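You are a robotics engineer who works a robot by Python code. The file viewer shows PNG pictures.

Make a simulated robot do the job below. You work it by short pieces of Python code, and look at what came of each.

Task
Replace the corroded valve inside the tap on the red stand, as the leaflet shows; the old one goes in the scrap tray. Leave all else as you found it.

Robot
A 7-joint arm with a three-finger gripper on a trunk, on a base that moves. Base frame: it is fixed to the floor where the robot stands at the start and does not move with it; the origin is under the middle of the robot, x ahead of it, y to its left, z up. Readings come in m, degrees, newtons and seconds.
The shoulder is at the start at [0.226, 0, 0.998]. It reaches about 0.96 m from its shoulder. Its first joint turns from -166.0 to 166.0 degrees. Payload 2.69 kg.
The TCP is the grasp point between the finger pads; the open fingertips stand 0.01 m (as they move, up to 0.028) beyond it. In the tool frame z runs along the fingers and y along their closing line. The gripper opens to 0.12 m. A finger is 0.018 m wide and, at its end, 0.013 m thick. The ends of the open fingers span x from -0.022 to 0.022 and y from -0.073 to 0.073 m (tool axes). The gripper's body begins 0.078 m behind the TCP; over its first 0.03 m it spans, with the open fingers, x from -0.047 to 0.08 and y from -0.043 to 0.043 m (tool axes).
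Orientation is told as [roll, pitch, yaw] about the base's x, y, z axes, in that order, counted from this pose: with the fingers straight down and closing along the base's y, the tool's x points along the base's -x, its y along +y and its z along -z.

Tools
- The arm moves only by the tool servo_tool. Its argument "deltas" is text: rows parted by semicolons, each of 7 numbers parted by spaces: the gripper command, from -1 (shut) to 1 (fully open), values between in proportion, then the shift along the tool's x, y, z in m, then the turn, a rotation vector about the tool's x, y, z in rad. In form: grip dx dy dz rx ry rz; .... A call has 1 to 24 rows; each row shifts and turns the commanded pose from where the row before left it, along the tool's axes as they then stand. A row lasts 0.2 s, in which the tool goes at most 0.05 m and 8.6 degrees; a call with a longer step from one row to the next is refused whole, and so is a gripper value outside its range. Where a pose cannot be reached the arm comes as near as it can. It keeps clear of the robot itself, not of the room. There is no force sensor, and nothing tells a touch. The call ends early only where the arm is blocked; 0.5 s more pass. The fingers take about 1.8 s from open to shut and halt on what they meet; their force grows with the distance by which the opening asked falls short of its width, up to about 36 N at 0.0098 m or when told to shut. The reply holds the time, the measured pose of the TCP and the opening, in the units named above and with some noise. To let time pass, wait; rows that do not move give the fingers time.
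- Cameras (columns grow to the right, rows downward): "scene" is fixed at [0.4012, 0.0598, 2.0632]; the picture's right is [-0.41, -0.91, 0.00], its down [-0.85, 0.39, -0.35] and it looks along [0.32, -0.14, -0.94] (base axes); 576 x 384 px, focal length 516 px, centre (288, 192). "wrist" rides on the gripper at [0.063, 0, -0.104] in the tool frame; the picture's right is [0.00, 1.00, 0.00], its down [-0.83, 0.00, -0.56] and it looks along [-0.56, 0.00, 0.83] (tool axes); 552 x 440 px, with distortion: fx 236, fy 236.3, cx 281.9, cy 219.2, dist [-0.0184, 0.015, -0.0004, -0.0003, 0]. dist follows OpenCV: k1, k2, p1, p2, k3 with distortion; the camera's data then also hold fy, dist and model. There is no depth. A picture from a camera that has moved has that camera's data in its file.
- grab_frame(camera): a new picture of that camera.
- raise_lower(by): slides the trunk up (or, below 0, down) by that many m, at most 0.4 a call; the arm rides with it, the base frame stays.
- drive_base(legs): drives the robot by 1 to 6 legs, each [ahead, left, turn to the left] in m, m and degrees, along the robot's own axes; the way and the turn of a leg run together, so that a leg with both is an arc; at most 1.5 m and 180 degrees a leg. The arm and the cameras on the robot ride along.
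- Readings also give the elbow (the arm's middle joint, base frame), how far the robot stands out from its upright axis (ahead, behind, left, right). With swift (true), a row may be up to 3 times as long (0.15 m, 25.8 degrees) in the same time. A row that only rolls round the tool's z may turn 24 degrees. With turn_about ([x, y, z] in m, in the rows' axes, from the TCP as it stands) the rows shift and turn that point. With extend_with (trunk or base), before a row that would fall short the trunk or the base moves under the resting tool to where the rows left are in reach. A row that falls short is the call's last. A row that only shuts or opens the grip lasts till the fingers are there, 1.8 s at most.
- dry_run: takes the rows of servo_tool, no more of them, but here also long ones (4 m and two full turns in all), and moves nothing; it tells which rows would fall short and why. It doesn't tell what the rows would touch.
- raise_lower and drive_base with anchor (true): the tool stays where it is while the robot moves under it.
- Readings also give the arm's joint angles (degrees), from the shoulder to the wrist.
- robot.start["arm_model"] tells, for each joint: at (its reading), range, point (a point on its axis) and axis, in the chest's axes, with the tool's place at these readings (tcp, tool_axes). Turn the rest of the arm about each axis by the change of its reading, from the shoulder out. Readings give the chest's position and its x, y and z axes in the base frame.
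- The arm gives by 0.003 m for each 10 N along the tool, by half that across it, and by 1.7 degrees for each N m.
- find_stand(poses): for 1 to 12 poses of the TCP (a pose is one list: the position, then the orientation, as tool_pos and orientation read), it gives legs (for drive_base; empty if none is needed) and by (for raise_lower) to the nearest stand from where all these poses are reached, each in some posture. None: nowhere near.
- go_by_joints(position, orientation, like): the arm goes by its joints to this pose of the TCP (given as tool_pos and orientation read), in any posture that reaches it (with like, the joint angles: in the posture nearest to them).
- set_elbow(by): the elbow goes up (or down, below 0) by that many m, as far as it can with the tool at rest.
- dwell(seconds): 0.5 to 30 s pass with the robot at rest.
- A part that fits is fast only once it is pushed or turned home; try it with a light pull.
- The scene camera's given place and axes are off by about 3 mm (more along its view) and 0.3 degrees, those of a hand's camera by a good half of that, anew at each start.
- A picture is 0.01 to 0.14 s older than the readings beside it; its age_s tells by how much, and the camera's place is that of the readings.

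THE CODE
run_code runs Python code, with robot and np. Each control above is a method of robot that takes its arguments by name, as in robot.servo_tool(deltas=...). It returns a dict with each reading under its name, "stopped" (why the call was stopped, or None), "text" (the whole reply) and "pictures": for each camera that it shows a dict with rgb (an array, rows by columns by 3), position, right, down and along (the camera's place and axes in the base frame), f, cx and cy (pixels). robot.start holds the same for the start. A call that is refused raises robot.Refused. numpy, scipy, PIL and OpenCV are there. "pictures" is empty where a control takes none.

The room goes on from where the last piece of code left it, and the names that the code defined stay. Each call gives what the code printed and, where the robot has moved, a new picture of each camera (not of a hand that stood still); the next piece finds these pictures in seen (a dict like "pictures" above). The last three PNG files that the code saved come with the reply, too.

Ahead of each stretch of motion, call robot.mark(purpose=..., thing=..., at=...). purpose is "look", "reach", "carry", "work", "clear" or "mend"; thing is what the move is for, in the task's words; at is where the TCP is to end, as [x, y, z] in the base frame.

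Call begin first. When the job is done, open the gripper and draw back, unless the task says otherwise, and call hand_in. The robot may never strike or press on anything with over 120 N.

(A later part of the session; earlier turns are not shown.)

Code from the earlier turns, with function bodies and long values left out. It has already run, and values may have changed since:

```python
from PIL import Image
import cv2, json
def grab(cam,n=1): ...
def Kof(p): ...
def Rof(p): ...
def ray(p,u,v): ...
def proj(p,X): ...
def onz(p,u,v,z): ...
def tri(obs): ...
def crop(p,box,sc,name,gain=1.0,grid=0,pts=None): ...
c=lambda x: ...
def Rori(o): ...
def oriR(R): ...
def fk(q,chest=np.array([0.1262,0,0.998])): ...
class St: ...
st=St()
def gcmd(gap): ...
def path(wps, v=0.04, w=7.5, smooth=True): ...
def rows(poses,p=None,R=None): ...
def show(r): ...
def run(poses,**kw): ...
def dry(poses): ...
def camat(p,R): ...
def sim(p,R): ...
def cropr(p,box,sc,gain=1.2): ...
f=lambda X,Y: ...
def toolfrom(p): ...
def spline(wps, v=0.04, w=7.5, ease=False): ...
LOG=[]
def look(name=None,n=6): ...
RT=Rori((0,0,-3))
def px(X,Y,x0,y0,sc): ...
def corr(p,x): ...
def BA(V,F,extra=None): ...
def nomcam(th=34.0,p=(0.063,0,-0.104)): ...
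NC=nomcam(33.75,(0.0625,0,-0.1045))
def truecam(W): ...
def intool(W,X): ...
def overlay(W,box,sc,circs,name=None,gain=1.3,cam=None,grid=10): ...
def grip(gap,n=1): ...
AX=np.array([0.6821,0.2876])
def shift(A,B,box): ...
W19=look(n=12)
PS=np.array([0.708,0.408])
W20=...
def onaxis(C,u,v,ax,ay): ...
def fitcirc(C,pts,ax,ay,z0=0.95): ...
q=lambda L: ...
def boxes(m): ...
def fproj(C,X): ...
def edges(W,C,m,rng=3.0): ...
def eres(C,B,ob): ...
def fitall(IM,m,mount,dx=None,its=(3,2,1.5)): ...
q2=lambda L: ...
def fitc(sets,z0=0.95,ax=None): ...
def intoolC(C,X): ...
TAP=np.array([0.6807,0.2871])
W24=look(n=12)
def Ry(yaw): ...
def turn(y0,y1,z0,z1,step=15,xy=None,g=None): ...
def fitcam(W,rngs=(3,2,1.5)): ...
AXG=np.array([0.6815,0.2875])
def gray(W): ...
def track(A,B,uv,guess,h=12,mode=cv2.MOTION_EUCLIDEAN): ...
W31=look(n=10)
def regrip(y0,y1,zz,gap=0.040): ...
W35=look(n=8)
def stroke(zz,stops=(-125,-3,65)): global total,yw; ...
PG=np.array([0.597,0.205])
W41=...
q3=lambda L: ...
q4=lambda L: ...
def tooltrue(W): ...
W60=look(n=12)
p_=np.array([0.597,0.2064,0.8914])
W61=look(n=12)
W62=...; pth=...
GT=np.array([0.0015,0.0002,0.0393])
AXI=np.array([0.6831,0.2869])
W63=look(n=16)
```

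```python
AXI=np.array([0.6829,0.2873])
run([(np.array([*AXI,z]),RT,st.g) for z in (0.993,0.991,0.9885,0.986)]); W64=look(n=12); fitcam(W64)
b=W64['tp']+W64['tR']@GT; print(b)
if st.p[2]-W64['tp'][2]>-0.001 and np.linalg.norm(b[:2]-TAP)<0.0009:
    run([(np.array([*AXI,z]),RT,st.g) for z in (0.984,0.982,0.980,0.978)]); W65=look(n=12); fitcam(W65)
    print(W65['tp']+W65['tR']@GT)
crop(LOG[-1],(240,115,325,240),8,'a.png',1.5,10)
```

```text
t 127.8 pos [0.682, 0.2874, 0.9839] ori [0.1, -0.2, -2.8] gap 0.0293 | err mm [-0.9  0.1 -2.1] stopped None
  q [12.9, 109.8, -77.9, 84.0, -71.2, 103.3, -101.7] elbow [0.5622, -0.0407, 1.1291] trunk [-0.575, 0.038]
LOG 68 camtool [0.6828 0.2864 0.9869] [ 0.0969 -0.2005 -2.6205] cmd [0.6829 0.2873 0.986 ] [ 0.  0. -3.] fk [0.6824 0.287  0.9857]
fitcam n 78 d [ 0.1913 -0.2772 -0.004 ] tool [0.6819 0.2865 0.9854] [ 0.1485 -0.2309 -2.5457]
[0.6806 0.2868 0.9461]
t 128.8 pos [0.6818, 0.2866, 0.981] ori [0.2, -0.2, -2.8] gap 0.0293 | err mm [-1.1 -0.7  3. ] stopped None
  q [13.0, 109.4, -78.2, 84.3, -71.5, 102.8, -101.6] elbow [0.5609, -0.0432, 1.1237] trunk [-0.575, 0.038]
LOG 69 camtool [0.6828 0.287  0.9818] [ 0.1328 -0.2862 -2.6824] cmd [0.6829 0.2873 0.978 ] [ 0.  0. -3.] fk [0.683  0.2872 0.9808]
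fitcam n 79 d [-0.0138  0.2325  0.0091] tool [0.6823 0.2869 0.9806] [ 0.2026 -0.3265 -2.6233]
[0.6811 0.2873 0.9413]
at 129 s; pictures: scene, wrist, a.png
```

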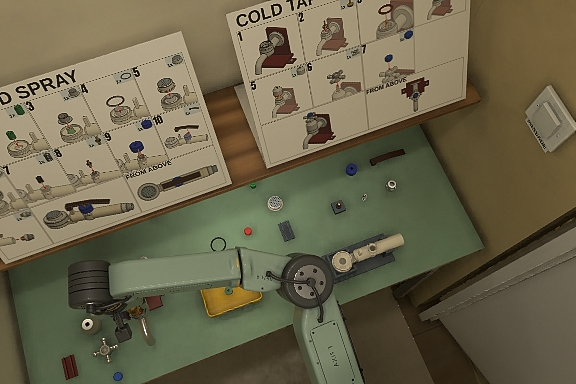

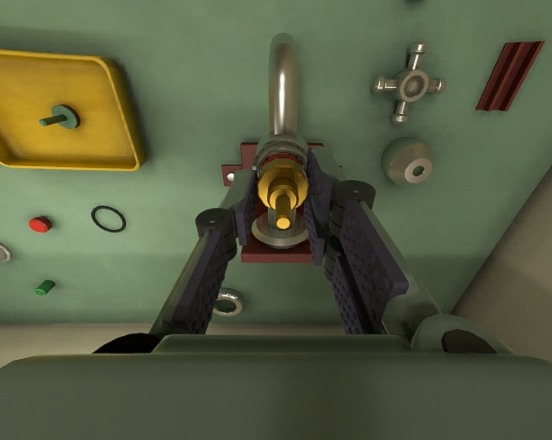

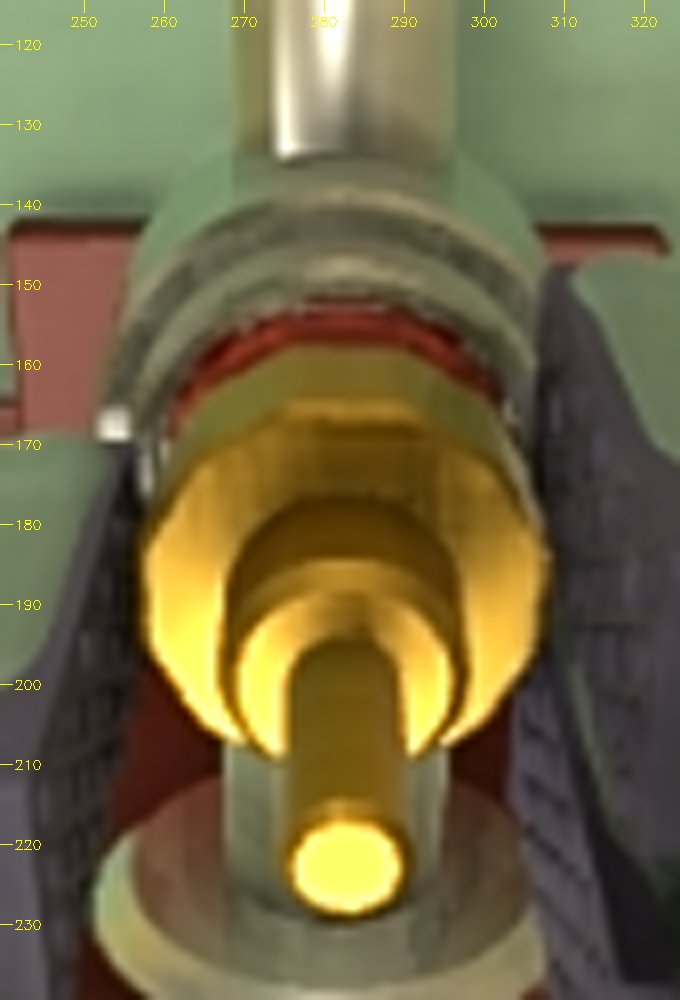

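```python
def turnE(y0,y1,z0,z1,ecc,step=18,g=None):
    out=turn(y0,y1,z0,z1,step=step,xy=AXG,g=g)
    return [(p-R@np.array([ecc,0,0]),R,g_) for p,R,g_ in out]
robot.mark(purpose='work',thing='headgear of the tap',at=[*AXG,0.974])
pth=[(np.array([0.6823,0.2875,0.978]),RT,st.g)]+turnE(-3,-265,0.978,0.9765,0.0008)
try:
    run(pth)
except robot.Refused as ex:
    print('refused',ex)
W66=look(n=12); fitcam(W66)
Image.fromarray(np.hstack([crop(W,(240,130,325,240),9,'tmp.jpg',1.5,10) for W in (W35,W66)])).save('a.png')
```

```text
t 132.6 pos [0.6813, 0.2885, 0.9793] ori [-0.5, -0.1, 95.0] gap 0.0293 | err mm [-0.1303  0.203   2.8   ] stopped None
  q [13.8, 115.2, -84.4, 84.6, -65.7, 97.1, 158.6] elbow [0.5472, -0.0439, 1.1539] trunk [-0.575, 0.038]
LOG 70 camtool [0.6836 0.2879 0.9814] [-0.4604 -0.0573 95.1231] cmd [0.6814 0.2883 0.9765] [ 0.  0. 95.] fk [0.6826 0.2891 0.9796]
fitcam n 94 d [2.8704 0.8411 1.7172] tool [0.6807 0.2887 0.979 ] [-0.4006 -0.101  95.2246]
at 133 s; pictures: scene, wrist, a.png
```

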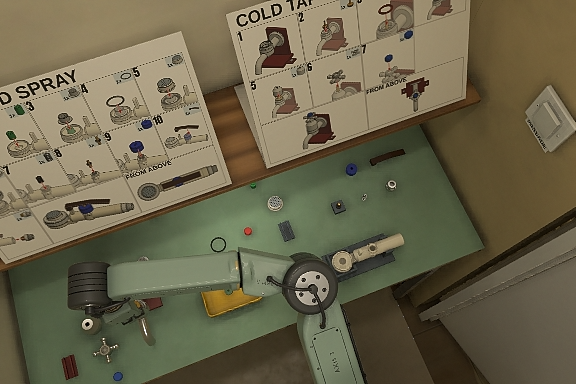

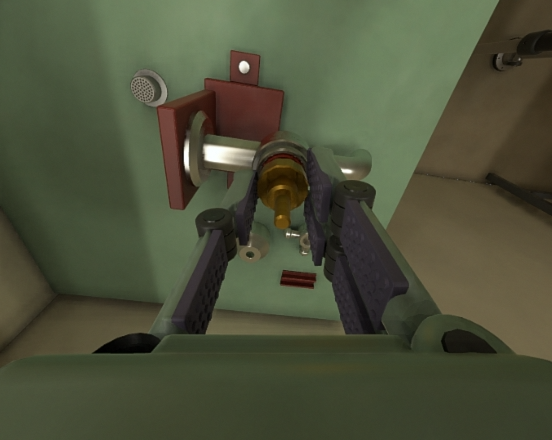

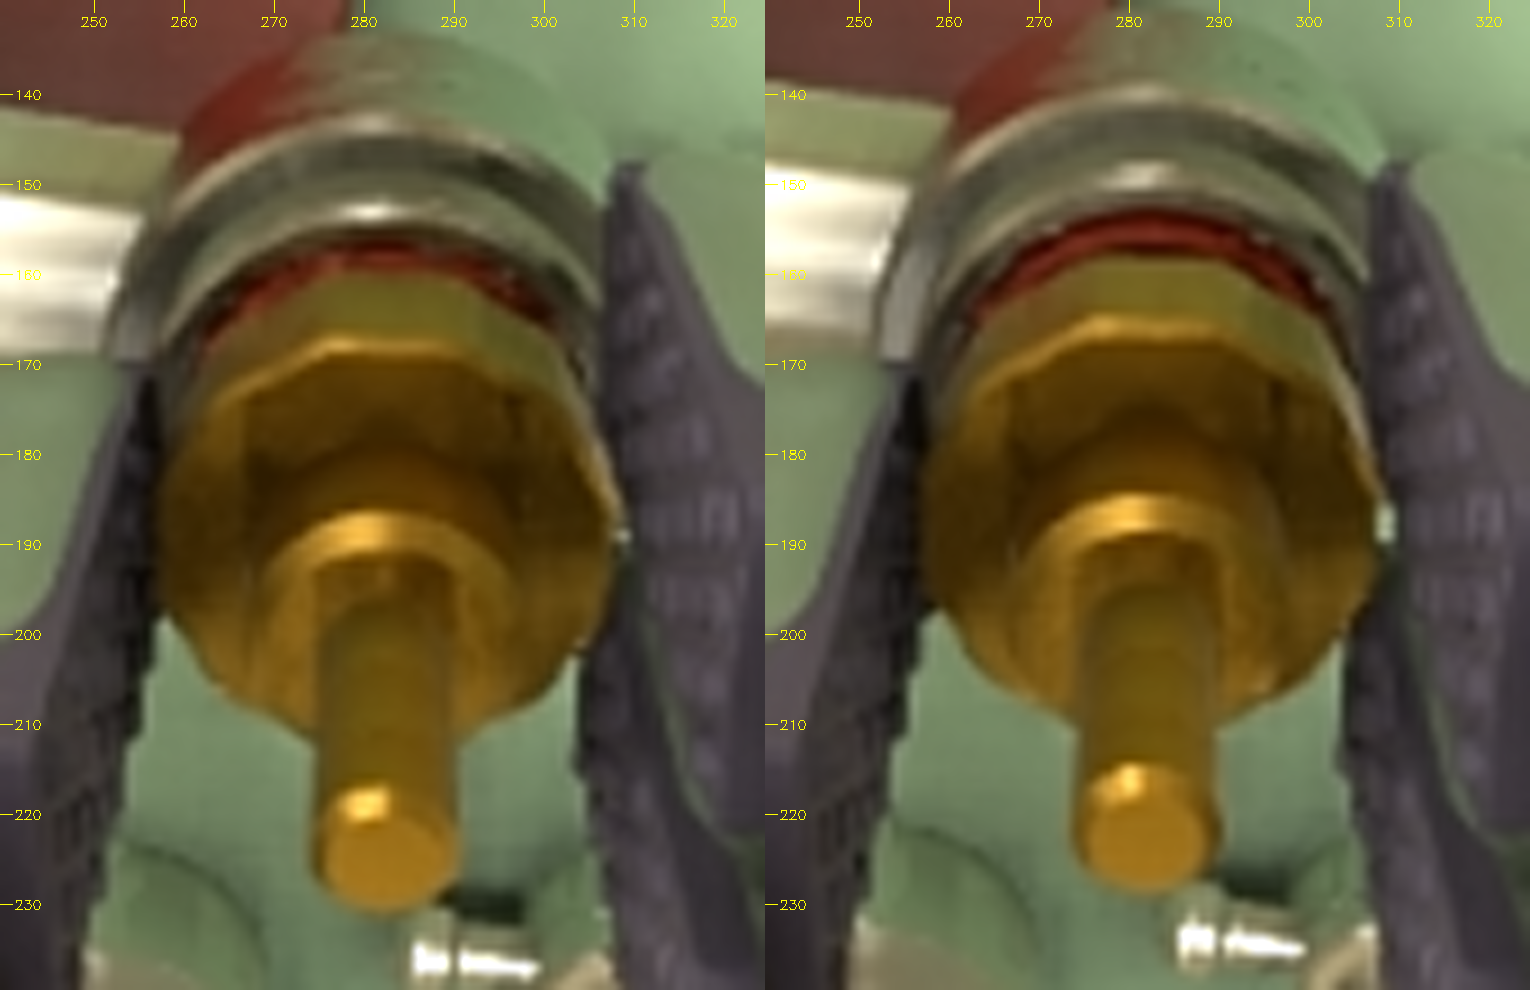

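```python
tin=262
def strokein(rise,y1=-265,step=21):
    global tin
    zz=0.9744+rise
    pth=regrip(-265,65,zz)+[(np.array([*AXG,zz-0.0015]),Ry(65),gcmd(0.018))]
    run(pth); W=look(n=6); fitcam(W); 
    run(turn(65,y1,zz-0.0015,zz-0.0015-(65-y1)/360*0.0015,step=step,xy=AXG)); tin+=65-y1
    W2_=look(n=6); fitcam(W2_); print('turned in',tin); return W,W2_
Wa,Wb=strokein(0.0052)
Image.fromarray(np.hstack([crop(W,(240,130,325,240),9,'tmp.jpg',1.5,10) for W in (Wa,Wb)])).save('a.png')
```

```text
t 137.8 pos [0.6821, 0.2863, 0.9799] ori [0.0, -0.1, 65.1] gap 0.0293 | err mm [ 0.6 -1.2  1.8] stopped None
  q [11.7, 104.1, -72.6, 84.6, -77.0, 108.0, -167.9] elbow [0.5713, -0.0394, 1.0944] trunk [-0.575, 0.038]
LOG 71 camtool [0.6833 0.2861 0.9803] [-0.0793 -0.3125 65.2076] cmd [0.6815 0.2875 0.9781] [ 0.  0. 65.] fk [0.6822 0.2868 0.9795]
fitcam n 43 d [ 2.4932  0.0796 -0.048 ] tool [0.6808 0.2866 0.979 ] [ 0.0271 -0.3312 65.2651]
t 141.5 pos [0.6819, 0.2875, 0.9777] ori [-0.2, -0.1, 95.2] gap 0.0293 | err mm [0.4   0.    0.975] stopped None
  q [14.3, 117.5, -87.0, 84.8, -63.1, 94.9, 157.3] elbow [0.5449, -0.0438, 1.1614] trunk [-0.575, 0.038]
LOG 72 camtool [0.6831 0.287  0.9787] [-0.3327 -0.2382 95.4412] cmd [0.6815 0.2875 0.9767] [ 0.  0. 95.] fk [0.6828 0.287  0.9775]
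fitcam n 94 d [2.2383 0.8003 0.6647] tool [0.681  0.2872 0.9772] [-0.2749 -0.2571 95.4843]
turned in 592
at 141 s; pictures: scene, wrist, a.png
```

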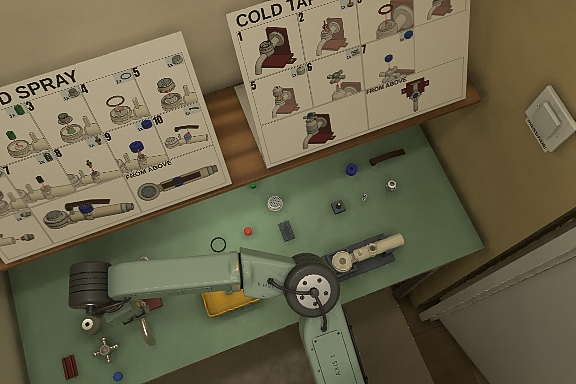

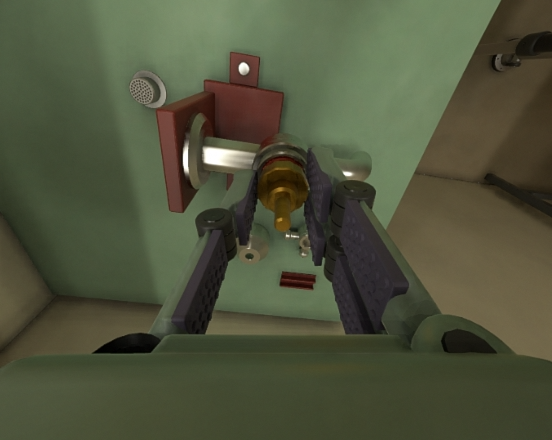

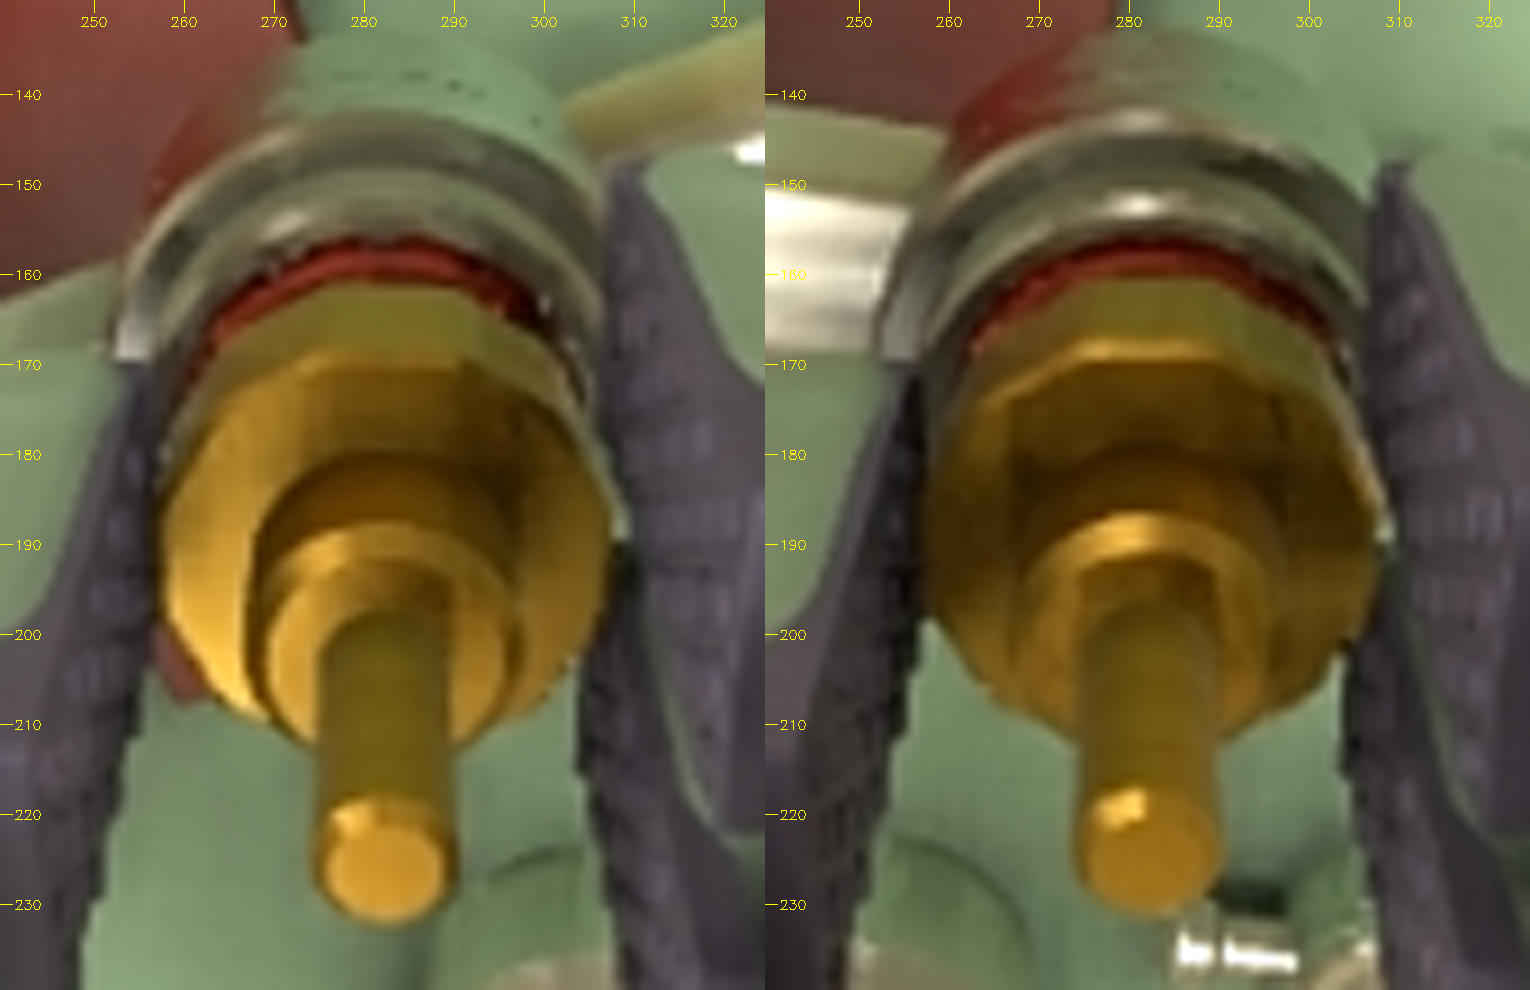

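```python
Wa,Wb=strokein(0.0040)
print(shift(W35,Wb,(270,212,295,234)))
Wc,Wd=strokein(0.0026)
print(shift(W35,Wd,(270,212,295,234)))
Image.fromarray(np.hstack([crop(W,(240,130,325,240),9,'tmp.jpg',1.5,10) for W in (W31,Wd)])).save('a.png')
```

```text
t 146.7 pos [0.6811, 0.2872, 0.9783] ori [0.0, -0.2, 65.3] gap 0.0293 | err mm [-0.4 -0.3  1.4] stopped None
  q [12.1, 105.0, -74.1, 84.9, -75.9, 106.6, -168.4] elbow [0.5718, -0.0397, 1.1021] trunk [-0.575, 0.038]
LOG 73 camtool [0.6822 0.2861 0.9793] [ 0.0627 -0.1959 65.6275] cmd [0.6815 0.2875 0.9769] [ 0.  0. 65.] fk [0.6807 0.2866 0.9774]
fitcam n 44 d [1.3386 0.1796 0.9983] tool [0.6811 0.2867 0.9772] [ 0.1681 -0.2385 65.6561]
t 150.5 pos [0.6824, 0.2871, 0.976] ori [-0.6, -0.1, 95.2] gap 0.0293 | err mm [ 0.9   -0.4    0.475] stopped None
  q [14.4, 116.3, -85.8, 85.3, -64.5, 95.4, 158.0] elbow [0.5459, -0.0454, 1.1585] trunk [-0.575, 0.038]
LOG 74 camtool [0.6825 0.287  0.9763] [-0.6258 -0.2685 95.4994] cmd [0.6815 0.2875 0.9755] [ 0.  0. 95.] fk [0.6805 0.2876 0.9763]
fitcam n 94 d [1.8679 1.1524 0.1489] tool [0.6808 0.2873 0.9754] [-0.5606 -0.3067 95.5262]
turned in 922
(array([-0.539 ,  0.1488], dtype=float32), 0.952)
t 155.7 pos [0.6823, 0.2867, 0.9763] ori [0.0, -0.1, 65.3] gap 0.0293 | err mm [ 0.8 -0.8  0.8] stopped None
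  q [11.9, 104.7, -73.6, 84.6, -76.3, 107.1, -168.3] elbow [0.5699, -0.0365, 1.0979] trunk [-0.575, 0.038]
LOG 75 camtool [0.6815 0.2872 0.9773] [-0.0133 -0.1353 65.6494] cmd [0.6815 0.2875 0.9755] [ 0.  0. 65.] fk [0.6817 0.2868 0.977 ]
fitcam n 45 d [0.3054 0.5356 0.2857] tool [0.6813 0.2873 0.9761] [ 0.0912 -0.1858 65.677 ]
t 159.3 pos [0.6822, 0.287, 0.975] ori [-0.4, -0.1, 95.4] gap 0.0293 | err mm [ 0.7   -0.5    0.875] stopped None
  q [14.1, 114.9, -84.7, 85.1, -65.7, 96.6, 158.3] elbow [0.5489, -0.0449, 1.1524] trunk [-0.575, 0.038]
LOG 76 camtool [0.683  0.2871 0.9763] [-0.3848 -0.2439 95.6208] cmd [0.6815 0.2875 0.9741] [ 0.  0. 95.] fk [0.6822 0.288  0.9747]
fitcam n 94 d [2.1744 0.7614 1.1576] tool [0.6809 0.2875 0.9744] [-0.3248 -0.2753 95.6837]
turned in 1252
(array([-0.3869, -0.4023], dtype=float32), 0.929)
at 159 s; pictures: scene, wrist, a.png
```

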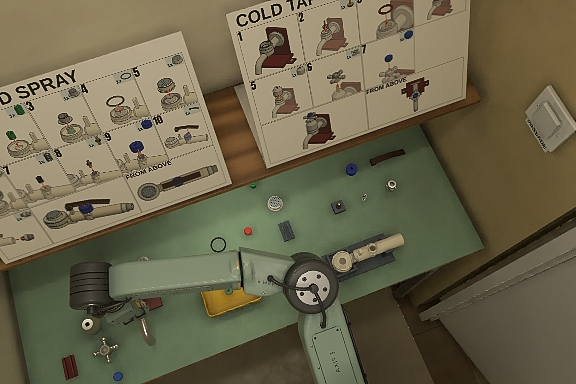

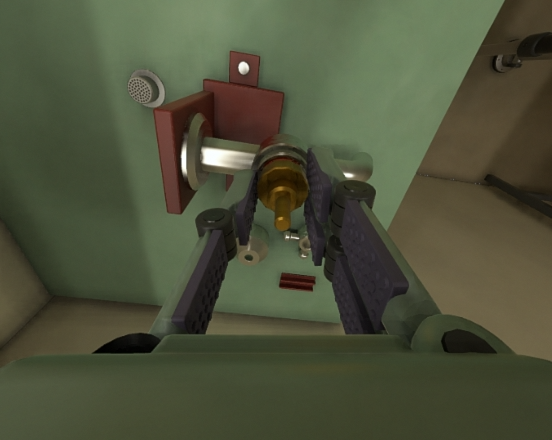

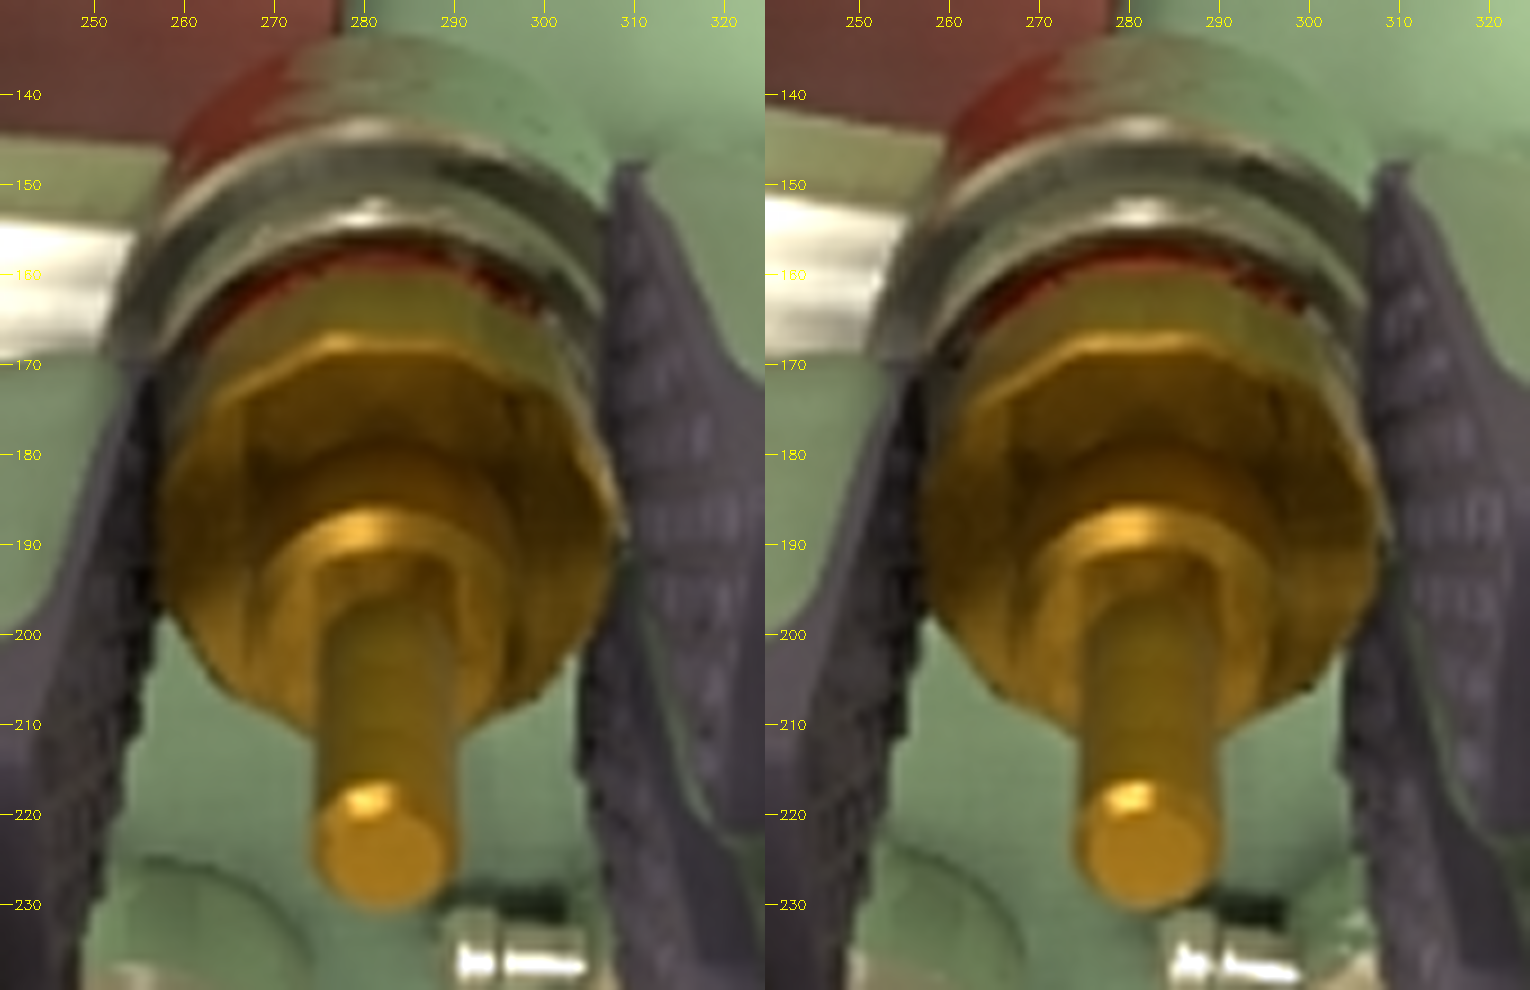

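```python
Wa,Wb=strokein(0.0011,y1=-93,step=20)
yw=-93; seq=[Wb]
def lag(W):
    return ((oriR(toolfrom(W)[1])[2]-0.27-yw+180)%360-180, (W['r']['orientation'][2]-yw+180)%360-180, W['r']['finger_gap'])
print(lag(Wb))
for k in range(8):
    l=lag(seq[-1])
    if (l[0]+l[1])/2>0.8 or abs(l[2]-Wa['r']['finger_gap'])>0.0003: break
    run(turn(yw,yw-20,st.p[2],st.p[2],step=10,xy=AXG)); yw-=20; tin+=20; W=look(n=6); seq.append(W); print('tin',tin,lag(W))
Image.fromarray(np.hstack([crop(W,(250,135,316,235),8,'tmp.jpg',1.7,10) for W in seq[-3:]])).save('a.png')
```

```text
t 164.6 pos [0.6817, 0.2865, 0.9754] ori [-0.3, 0.0, 65.3] gap 0.0293 | err mm [ 0.2 -1.   1.4] stopped None
  q [12.0, 104.3, -73.7, 85.3, -76.9, 106.9, -168.2] elbow [0.571, -0.0371, 1.0984] trunk [-0.575, 0.038]
LOG 77 camtool [0.6832 0.2865 0.9763] [-0.3663 -0.2349 65.6553] cmd [0.6815 0.2875 0.974 ] [ 0.  0. 65.] fk [0.6812 0.2879 0.9751]
fitcam n 47 d [2.251  0.1877 0.3413] tool [0.681  0.2871 0.9747] [-0.2654 -0.261  65.7145]
t 166.6 pos [0.6812, 0.2888, 0.9738] ori [0.0, 0.2, -92.5] gap 0.0293 | err mm [-0.3     1.3     0.4583] stopped None
  q [13.9, 114.3, -84.4, 85.0, -66.0, 97.0, -13.6] elbow [0.5527, -0.0454, 1.1524] trunk [-0.575, 0.038]
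LOG 78 camtool [0.6831 0.289  0.9748] [  0.0729  -0.0423 -92.2778] cmd [0.6815 0.2875 0.9733] [  0.   0. -93.] fk [0.6806 0.2896 0.974 ]
fitcam n 16 d [-2.1297 -0.0529  0.0552] tool [0.6809 0.2897 0.9734] [  0.1315  -0.0779 -92.2207]
turned in 1410
(np.float64(0.4522358067914638), 0.5, 0.0293)
t 167.4 pos [0.6813, 0.2884, 0.9738] ori [0.1, 0.5, -112.4] gap 0.0293 | err mm [-0.2     0.9     0.4583] stopped None
  q [14.1, 113.3, -83.1, 85.4, -67.2, 97.6, 6.7] elbow [0.5502, -0.0417, 1.1457] trunk [-0.575, 0.038]
LOG 79 camtool [0.6826 0.2871 0.9754] [   0.1705    0.4959 -112.0824] cmd [0.6815 0.2875 0.9733] [   0.    0. -113.] fk [0.6818 0.2887 0.9756]
tin 1430 (np.float64(0.6476138038957799), 0.5999999999999943, 0.0293)
t 168.1 pos [0.681, 0.2876, 0.9747] ori [0.1, 0.2, -131.9] gap 0.0288 | err mm [-0.5     0.1     1.3583] stopped None
  q [14.1, 115.2, -85.2, 85.2, -65.2, 96.1, 25.4] elbow [0.55, -0.0436, 1.1547] trunk [-0.575, 0.038]
LOG 80 camtool [0.6832 0.2874 0.9756] [   0.0865    0.1557 -131.6595] cmd [0.6815 0.2875 0.9733] [   0.    0. -133.] fk [0.6814 0.2888 0.9754]
tin 1450 (np.float64(1.0704868711877964), 1.0999999999999943, 0.0288)
at 168 s; pictures: scene, wrist, a.png
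```

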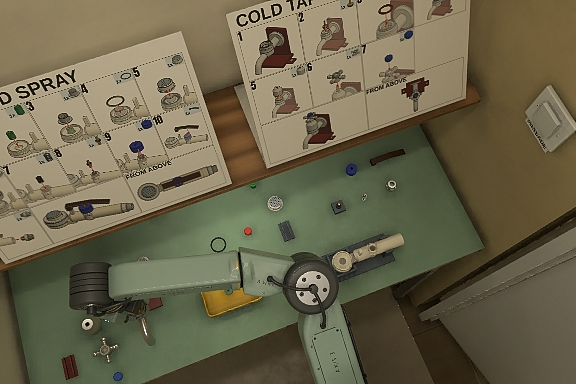

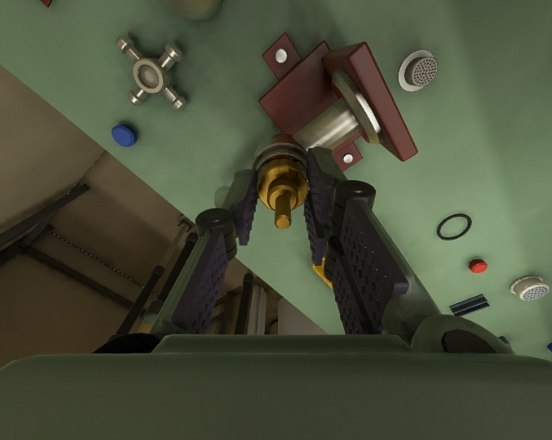

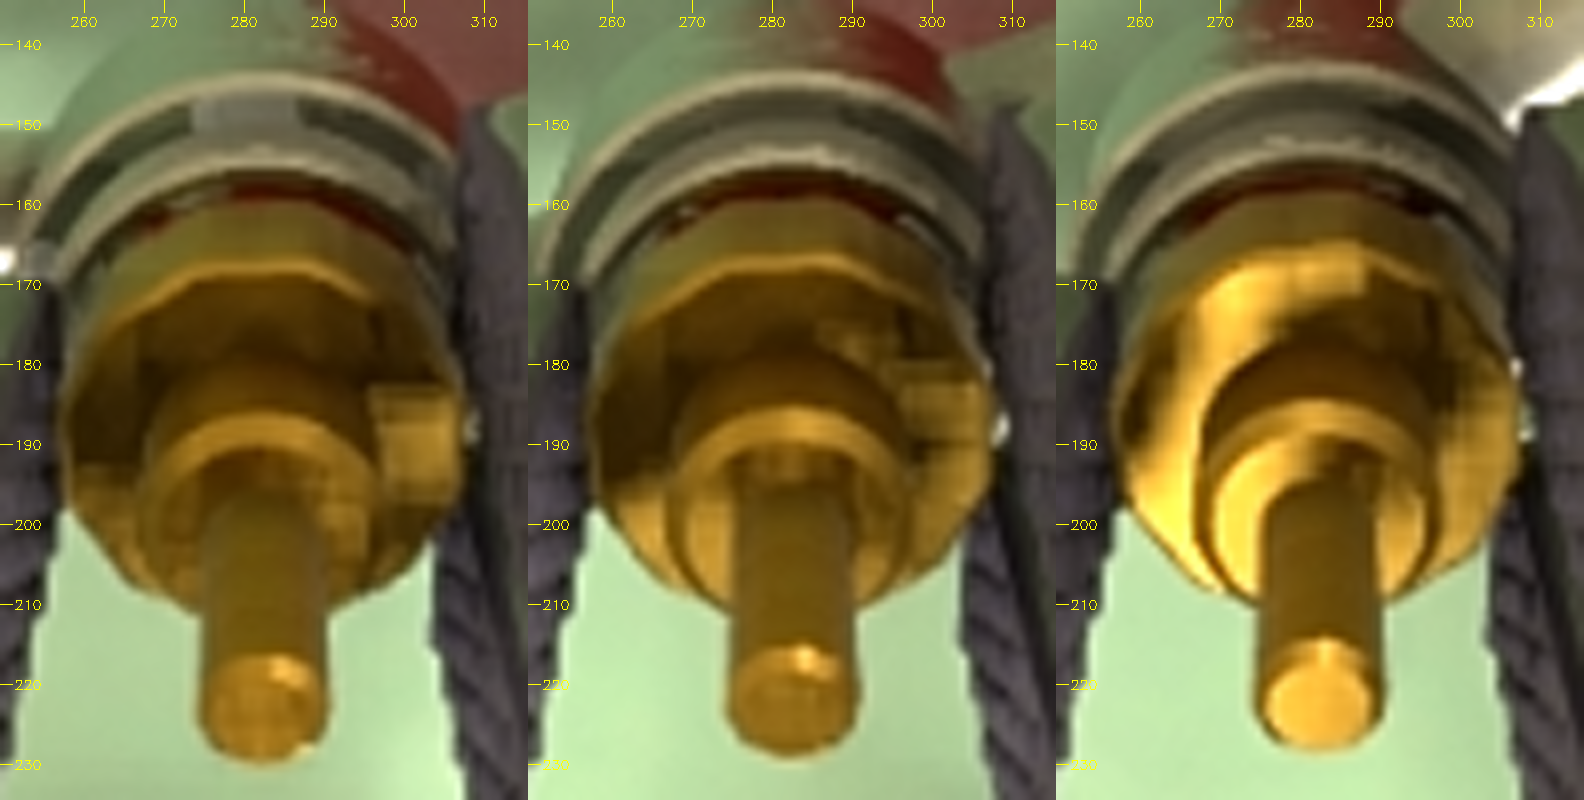

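```python
run(turn(yw,yw-15,st.p[2],st.p[2],step=7.5,xy=AXG)); yw-=15; tin+=15; W=look(n=12); seq.append(W); print('tin',tin,lag(W)); fitcam(W)
def topview(W,z=0.018,R=0.02,N=520):
    # flange top plane in tool axes, front (tool +x) up
    xs=np.linspace(R,-R,N); ys=np.linspace(-R,R,N); X,Y=np.meshgrid(xs,ys,indexing='ij')
    uv=fproj(NC,np.stack([X+0.0007,Y,0*X+z],-1)).astype(np.float32)
    a=np.clip(cv2.remap(W['rgb'].astype(np.float32),uv[...,0],uv[...,1],cv2.INTER_CUBIC)*1.8,0,255).astype(np.uint8)
    for k in range(12):
        t=np.radians(15+30*k); r=0.015/R*N/2
        cv2.circle(a,(int(N/2+r*np.sin(t)),int(N/2-r*np.cos(t))),3,(0,255,255),-1)
    return a
Image.fromarray(np.vstack([np.hstack([topview(W) for W in [W24,seq[0],seq[1]]]),np.hstack([topview(W) for W in [seq[2],seq[3],Wd]])])).save('a.png')
```

```text
t 169.0 pos [0.6805, 0.2873, 0.9745] ori [0.1, 0.0, -147.2] gap 0.0291 | err mm [-1.     -0.2     1.1583] stopped None
  q [13.9, 114.2, -84.1, 85.1, -66.3, 97.4, 41.1] elbow [0.5526, -0.0433, 1.1483] trunk [-0.575, 0.038]
LOG 81 camtool [0.682  0.2881 0.9756] [   0.028    -0.049  -146.8888] cmd [0.6815 0.2875 0.9733] [   0.    0. -148.] fk [0.6809 0.2882 0.974 ]
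tin 1465 (np.float64(0.8411986646570426), 0.8000000000000114, 0.0291)
fitcam n 88 d [0.3039 2.7615 1.8501] tool [0.6797 0.2864 0.9743] [   0.0746   -0.1841 -146.7992]
at 169 s; pictures: scene, wrist, a.png
```

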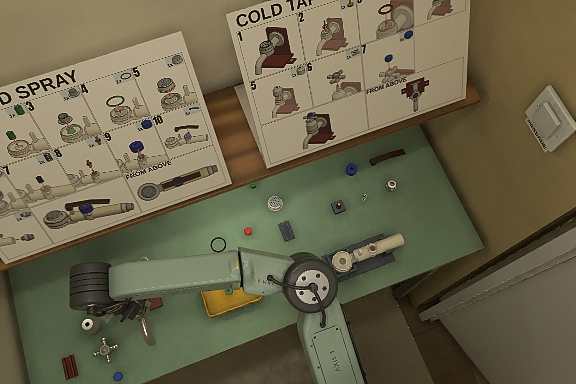

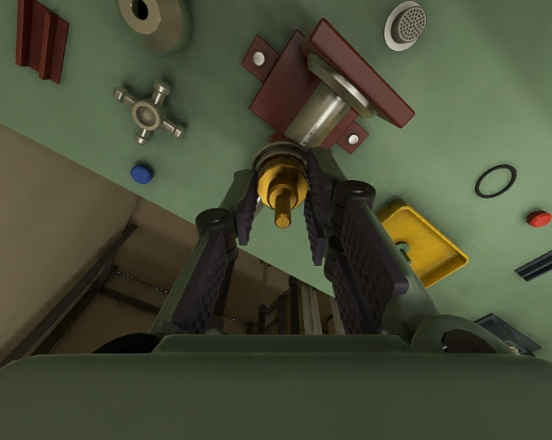

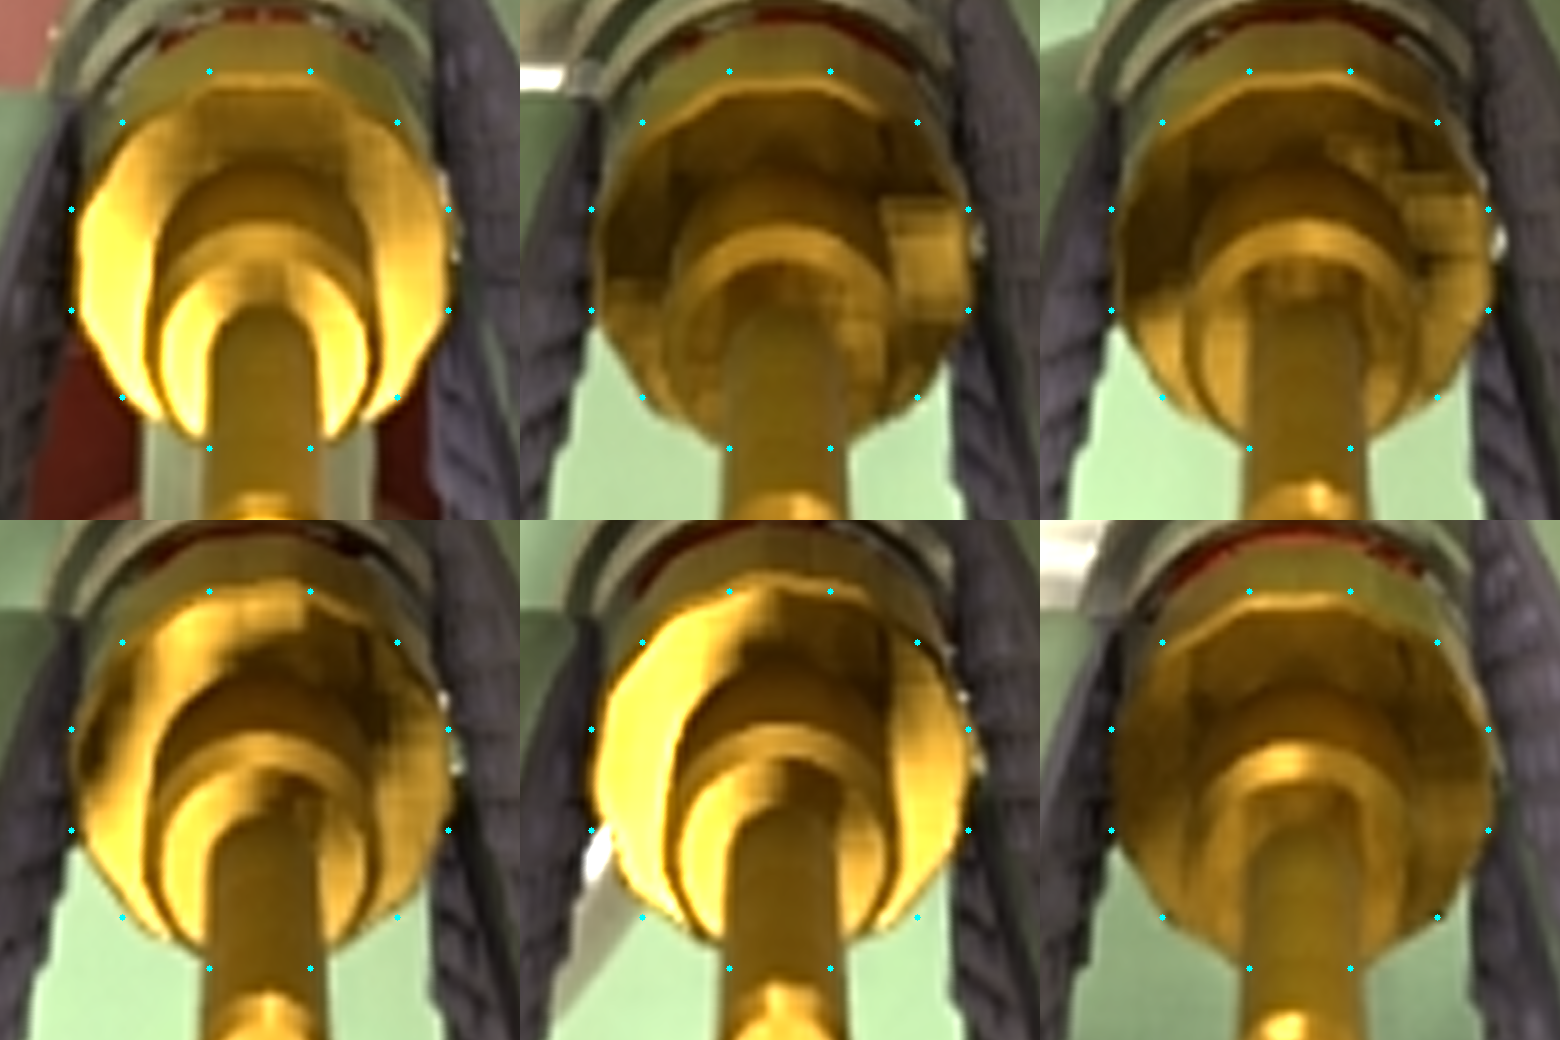

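```python
robot.mark(purpose='clear',thing='headgear of the tap',at=[*AXG,1.022])
run([(np.array([*AXG,0.9745]),Ry(yw),st.g),(np.array([*AXG,0.9745]),Ry(yw),gcmd(0.046))])
robot.mark(purpose='reach',thing='cover',at=[*PS,0.8845])
G=gcmd(0.058)
pth=spline([((*AXG,1.0),Ry(-124),G),((0.683,0.295,1.024),Ry(-98),G),((0.697,0.375,1.005),Ry(-40),G),((*PS,0.94),Ry(-3),G),((*PS,0.905),RT,G)],v=0.025,w=8.2)
pth+=[(np.array([*PS,z]),RT,G) for z in (0.893,0.885)]
for p_,R_,g_ in pth: print(p_,oriR(R_)[2].round(0))
r=dry(pth)
```

```text
t 169.7 pos [0.6805, 0.2873, 0.9744] ori [0.0, 0.0, -147.7] gap 0.0464 | err mm [-1.  -0.2 -0.1] stopped None
  q [13.9, 114.3, -84.1, 85.1, -66.2, 97.4, 41.6] elbow [0.5523, -0.0452, 1.1464] trunk [-0.575, 0.038]
[0.6815 0.2875 0.9832] -140.0
[0.6815 0.2875 0.9915] -132.0
[0.6815 0.2875 0.9995] -125.0
[0.6817 0.2883 1.0083] -117.0
[0.6821 0.2905 1.0175] -109.0
[0.6827 0.2937 1.0234] -101.0
[0.6835 0.2979 1.0238] -93.0
[0.6848 0.3058 1.0229] -85.0
[0.6865 0.3166 1.0213] -78.0
[0.6885 0.3292 1.019 ] -70.0
[0.6907 0.3425 1.016 ] -62.0
[0.693  0.3556 1.0125] -54.0
[0.6953 0.3673 1.0085] -46.0
[0.6974 0.3767 1.004 ] -38.0
[0.7002 0.3858 0.9957] -31.0
[0.7032 0.395  0.9831] -23.0
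[0.706  0.4026 0.9674] -15.0
[0.7077 0.4073 0.9497] -7.0
[0.708  0.408  0.9289] -3.0
[0.708 0.408 0.905] -3.0
[0.708 0.408 0.893] -3.0
[0.708 0.408 0.885] -3.0
every row is in reach
at 170 s; pictures: scene, wrist
```

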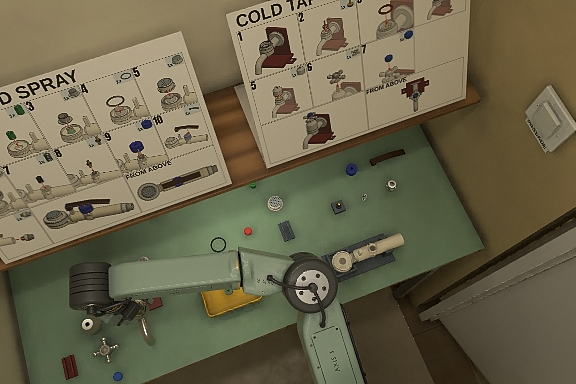

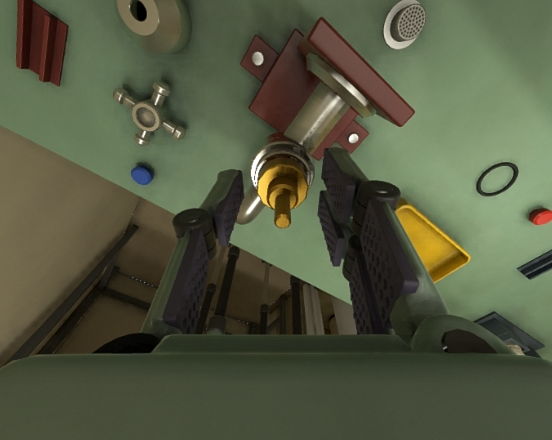

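```python
W67=look(n=12); fitcam(W67)
overlay(W67,(240,130,325,240),8,[(*TAP,0.990,0.003),(*TAP,0.9561,0.0147),(*TAP,0.9353,0.0205),(*TAP,0.9418,0.0168)],'a.png',1.5,cam=W67['C'])
run(pth); W68=look(n=12)
Image.fromarray(np.hstack([crop(W,(230,135,335,245),7,'tmp.jpg',1.5,10) for W in (W20,W68)])).save('b.png')
print(shift(W20,W68,(262,190,302,226)))
```

```text
LOG 82 camtool [0.6816 0.2881 0.9745] [   0.074     0.0203 -147.2972] cmd [0.6815 0.2875 0.9745] [   0.    0. -148.] fk [0.6808 0.2884 0.9746]
fitcam n 90 d [0.6669 3.055  0.9329] tool [0.6796 0.2862 0.9742] [   0.1234   -0.1597 -147.2953]
t 174.6 pos [0.7066, 0.408, 0.8843] ori [0.2, -0.1, -2.8] gap 0.0585 | err mm [-1.4  0.  -0.7] stopped None
  q [-6.8, 99.1, -83.8, 66.1, -84.2, 99.2, -103.3] elbow [0.5749, 0.0762, 1.0615] trunk [-0.575, 0.038]
LOG 83 camtool [0.7083 0.4073 0.8857] [ 0.0938 -0.1576 -2.6107] cmd [0.708 0.408 0.885] [ 0.  0. -3.] fk [0.707  0.4085 0.8852]
(array([-1.1186,  0.8009], dtype=float32), 0.991)
at 175 s; pictures: scene, wrist, a.png, b.png
```

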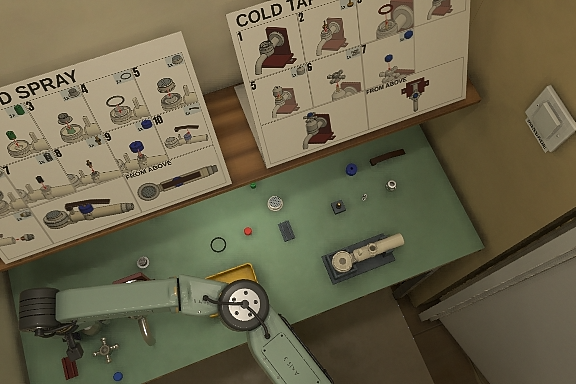

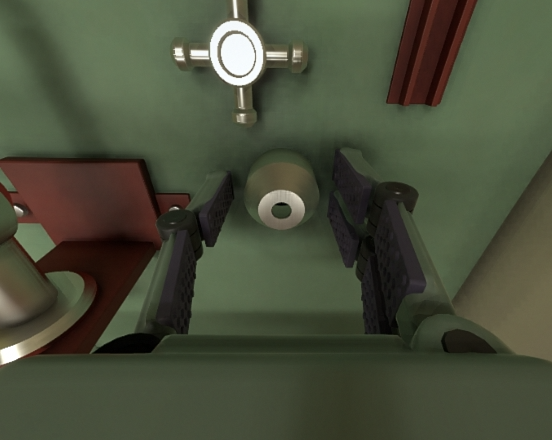

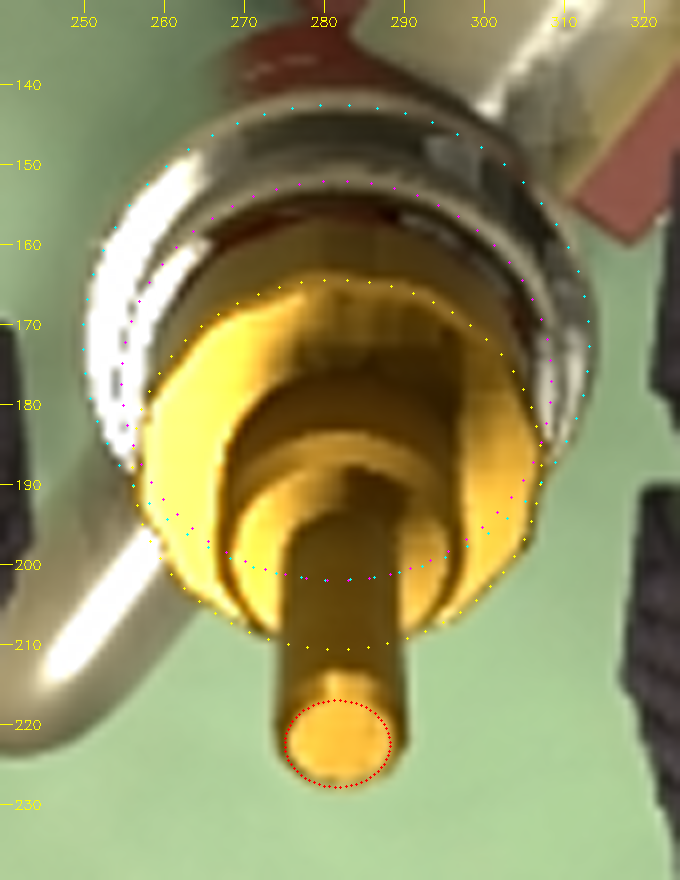

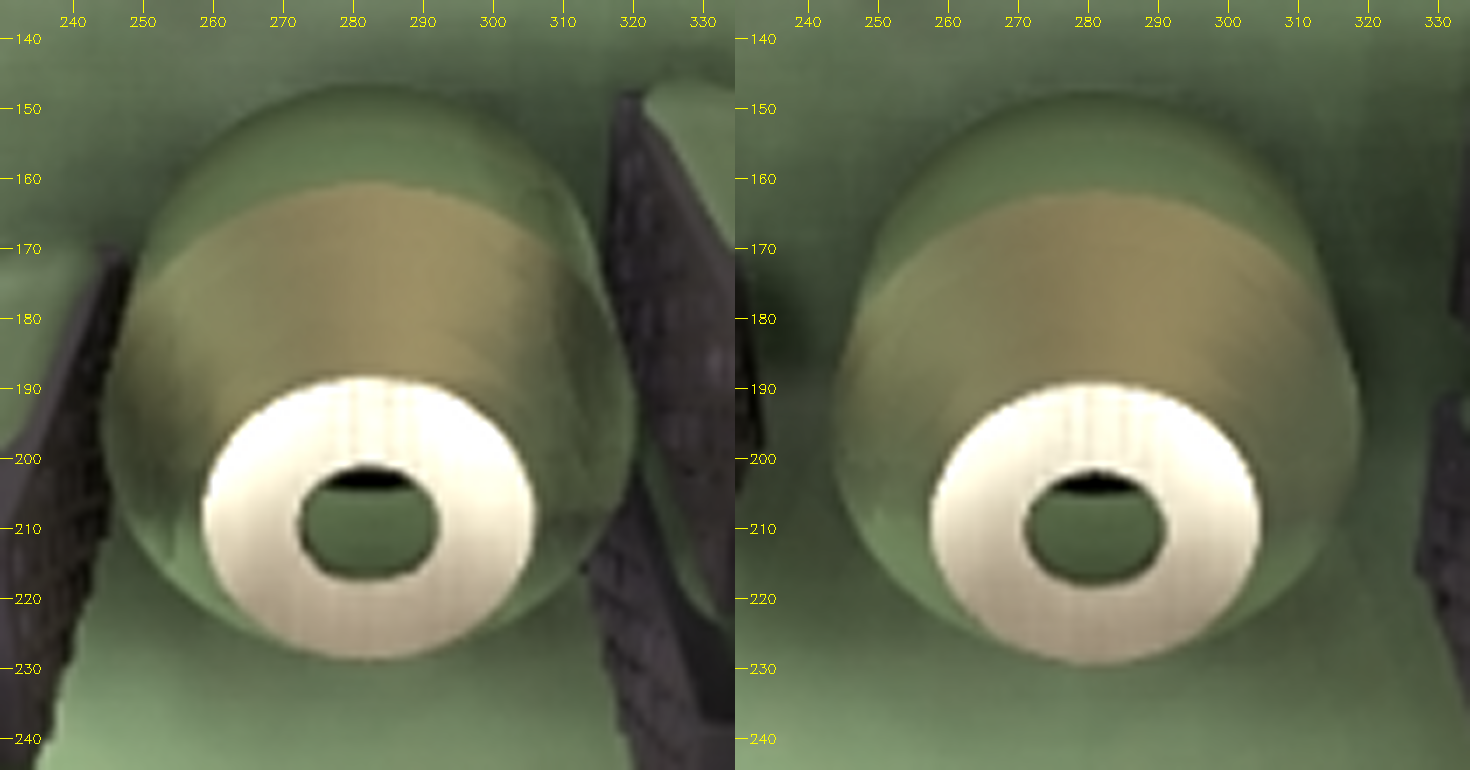

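```python
run([(st.p,RT,gcmd(0.030))]); W69=look(n=12)
print(shift(W20,W69,(262,190,302,226)),shift(W20,W69,(262,150,302,175)))
if 0.039<st.last['finger_gap']<0.042:
    robot.mark(purpose='carry',thing='cover onto the tap',at=[*AX,0.967])
    pth=[(st.p+[0,0,0.008],RT,st.g)]+spline([((*PS,0.94),RT,st.g),((0.704,0.392,1.0),RT,st.g),((0.69,0.33,1.038),RT,st.g),((*AX,1.037),RT,st.g)],v=0.03)
    pth+=[(np.array([*AX,z]),RT,st.g) for z in (1.031,1.026)]
    run(pth); W70=look(n=16); fitcam(W70)
    crop(W70,(230,110,335,245),8,'a.png',1.5,10)
    print(shift(W19,W70,(262,190,302,226)))
```

```text
t 175.5 pos [0.7066, 0.4079, 0.8842] ori [0.2, -0.2, -2.8] gap 0.0403 | err mm [-1.4 -0.1 -0.8] stopped None
  q [-6.8, 99.1, -83.8, 66.1, -84.2, 99.2, -103.3] elbow [0.5749, 0.0762, 1.0615] trunk [-0.575, 0.038]
LOG 84 camtool [0.7084 0.4072 0.8857] [ 0.1062 -0.17   -2.6099] cmd [0.708 0.408 0.885] [ 0.  0. -3.] fk [0.7071 0.4085 0.8851]
(array([0.1959, 0.7456], dtype=float32), 0.991) (array([0.0002, 0.8136], dtype=float32), 0.998)
t 178.1 pos [0.6821, 0.2865, 1.0254] ori [0.0, -0.1, -2.9] gap 0.0403 | err mm [ 0.  -1.1 -0.6] stopped None
  q [10.9, 110.7, -73.8, 79.6, -71.5, 108.7, -102.4] elbow [0.5605, -0.0298, 1.1345] trunk [-0.575, 0.038]
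LOG 85 camtool [0.6818 0.2858 1.0277] [ 0.0043 -0.1033 -2.6913] cmd [0.6821 0.2876 1.026 ] [ 0.  0. -3.] fk [0.681  0.2872 1.0256]
fitcam n 75 d [ 1.0479 -0.8064  0.5778] tool [0.6809 0.2869 1.0254] [ 0.1065 -0.1335 -2.5952]
(array([0.2321, 0.6714], dtype=float32), 0.992)
at 178 s; pictures: scene, wrist, a.png
```

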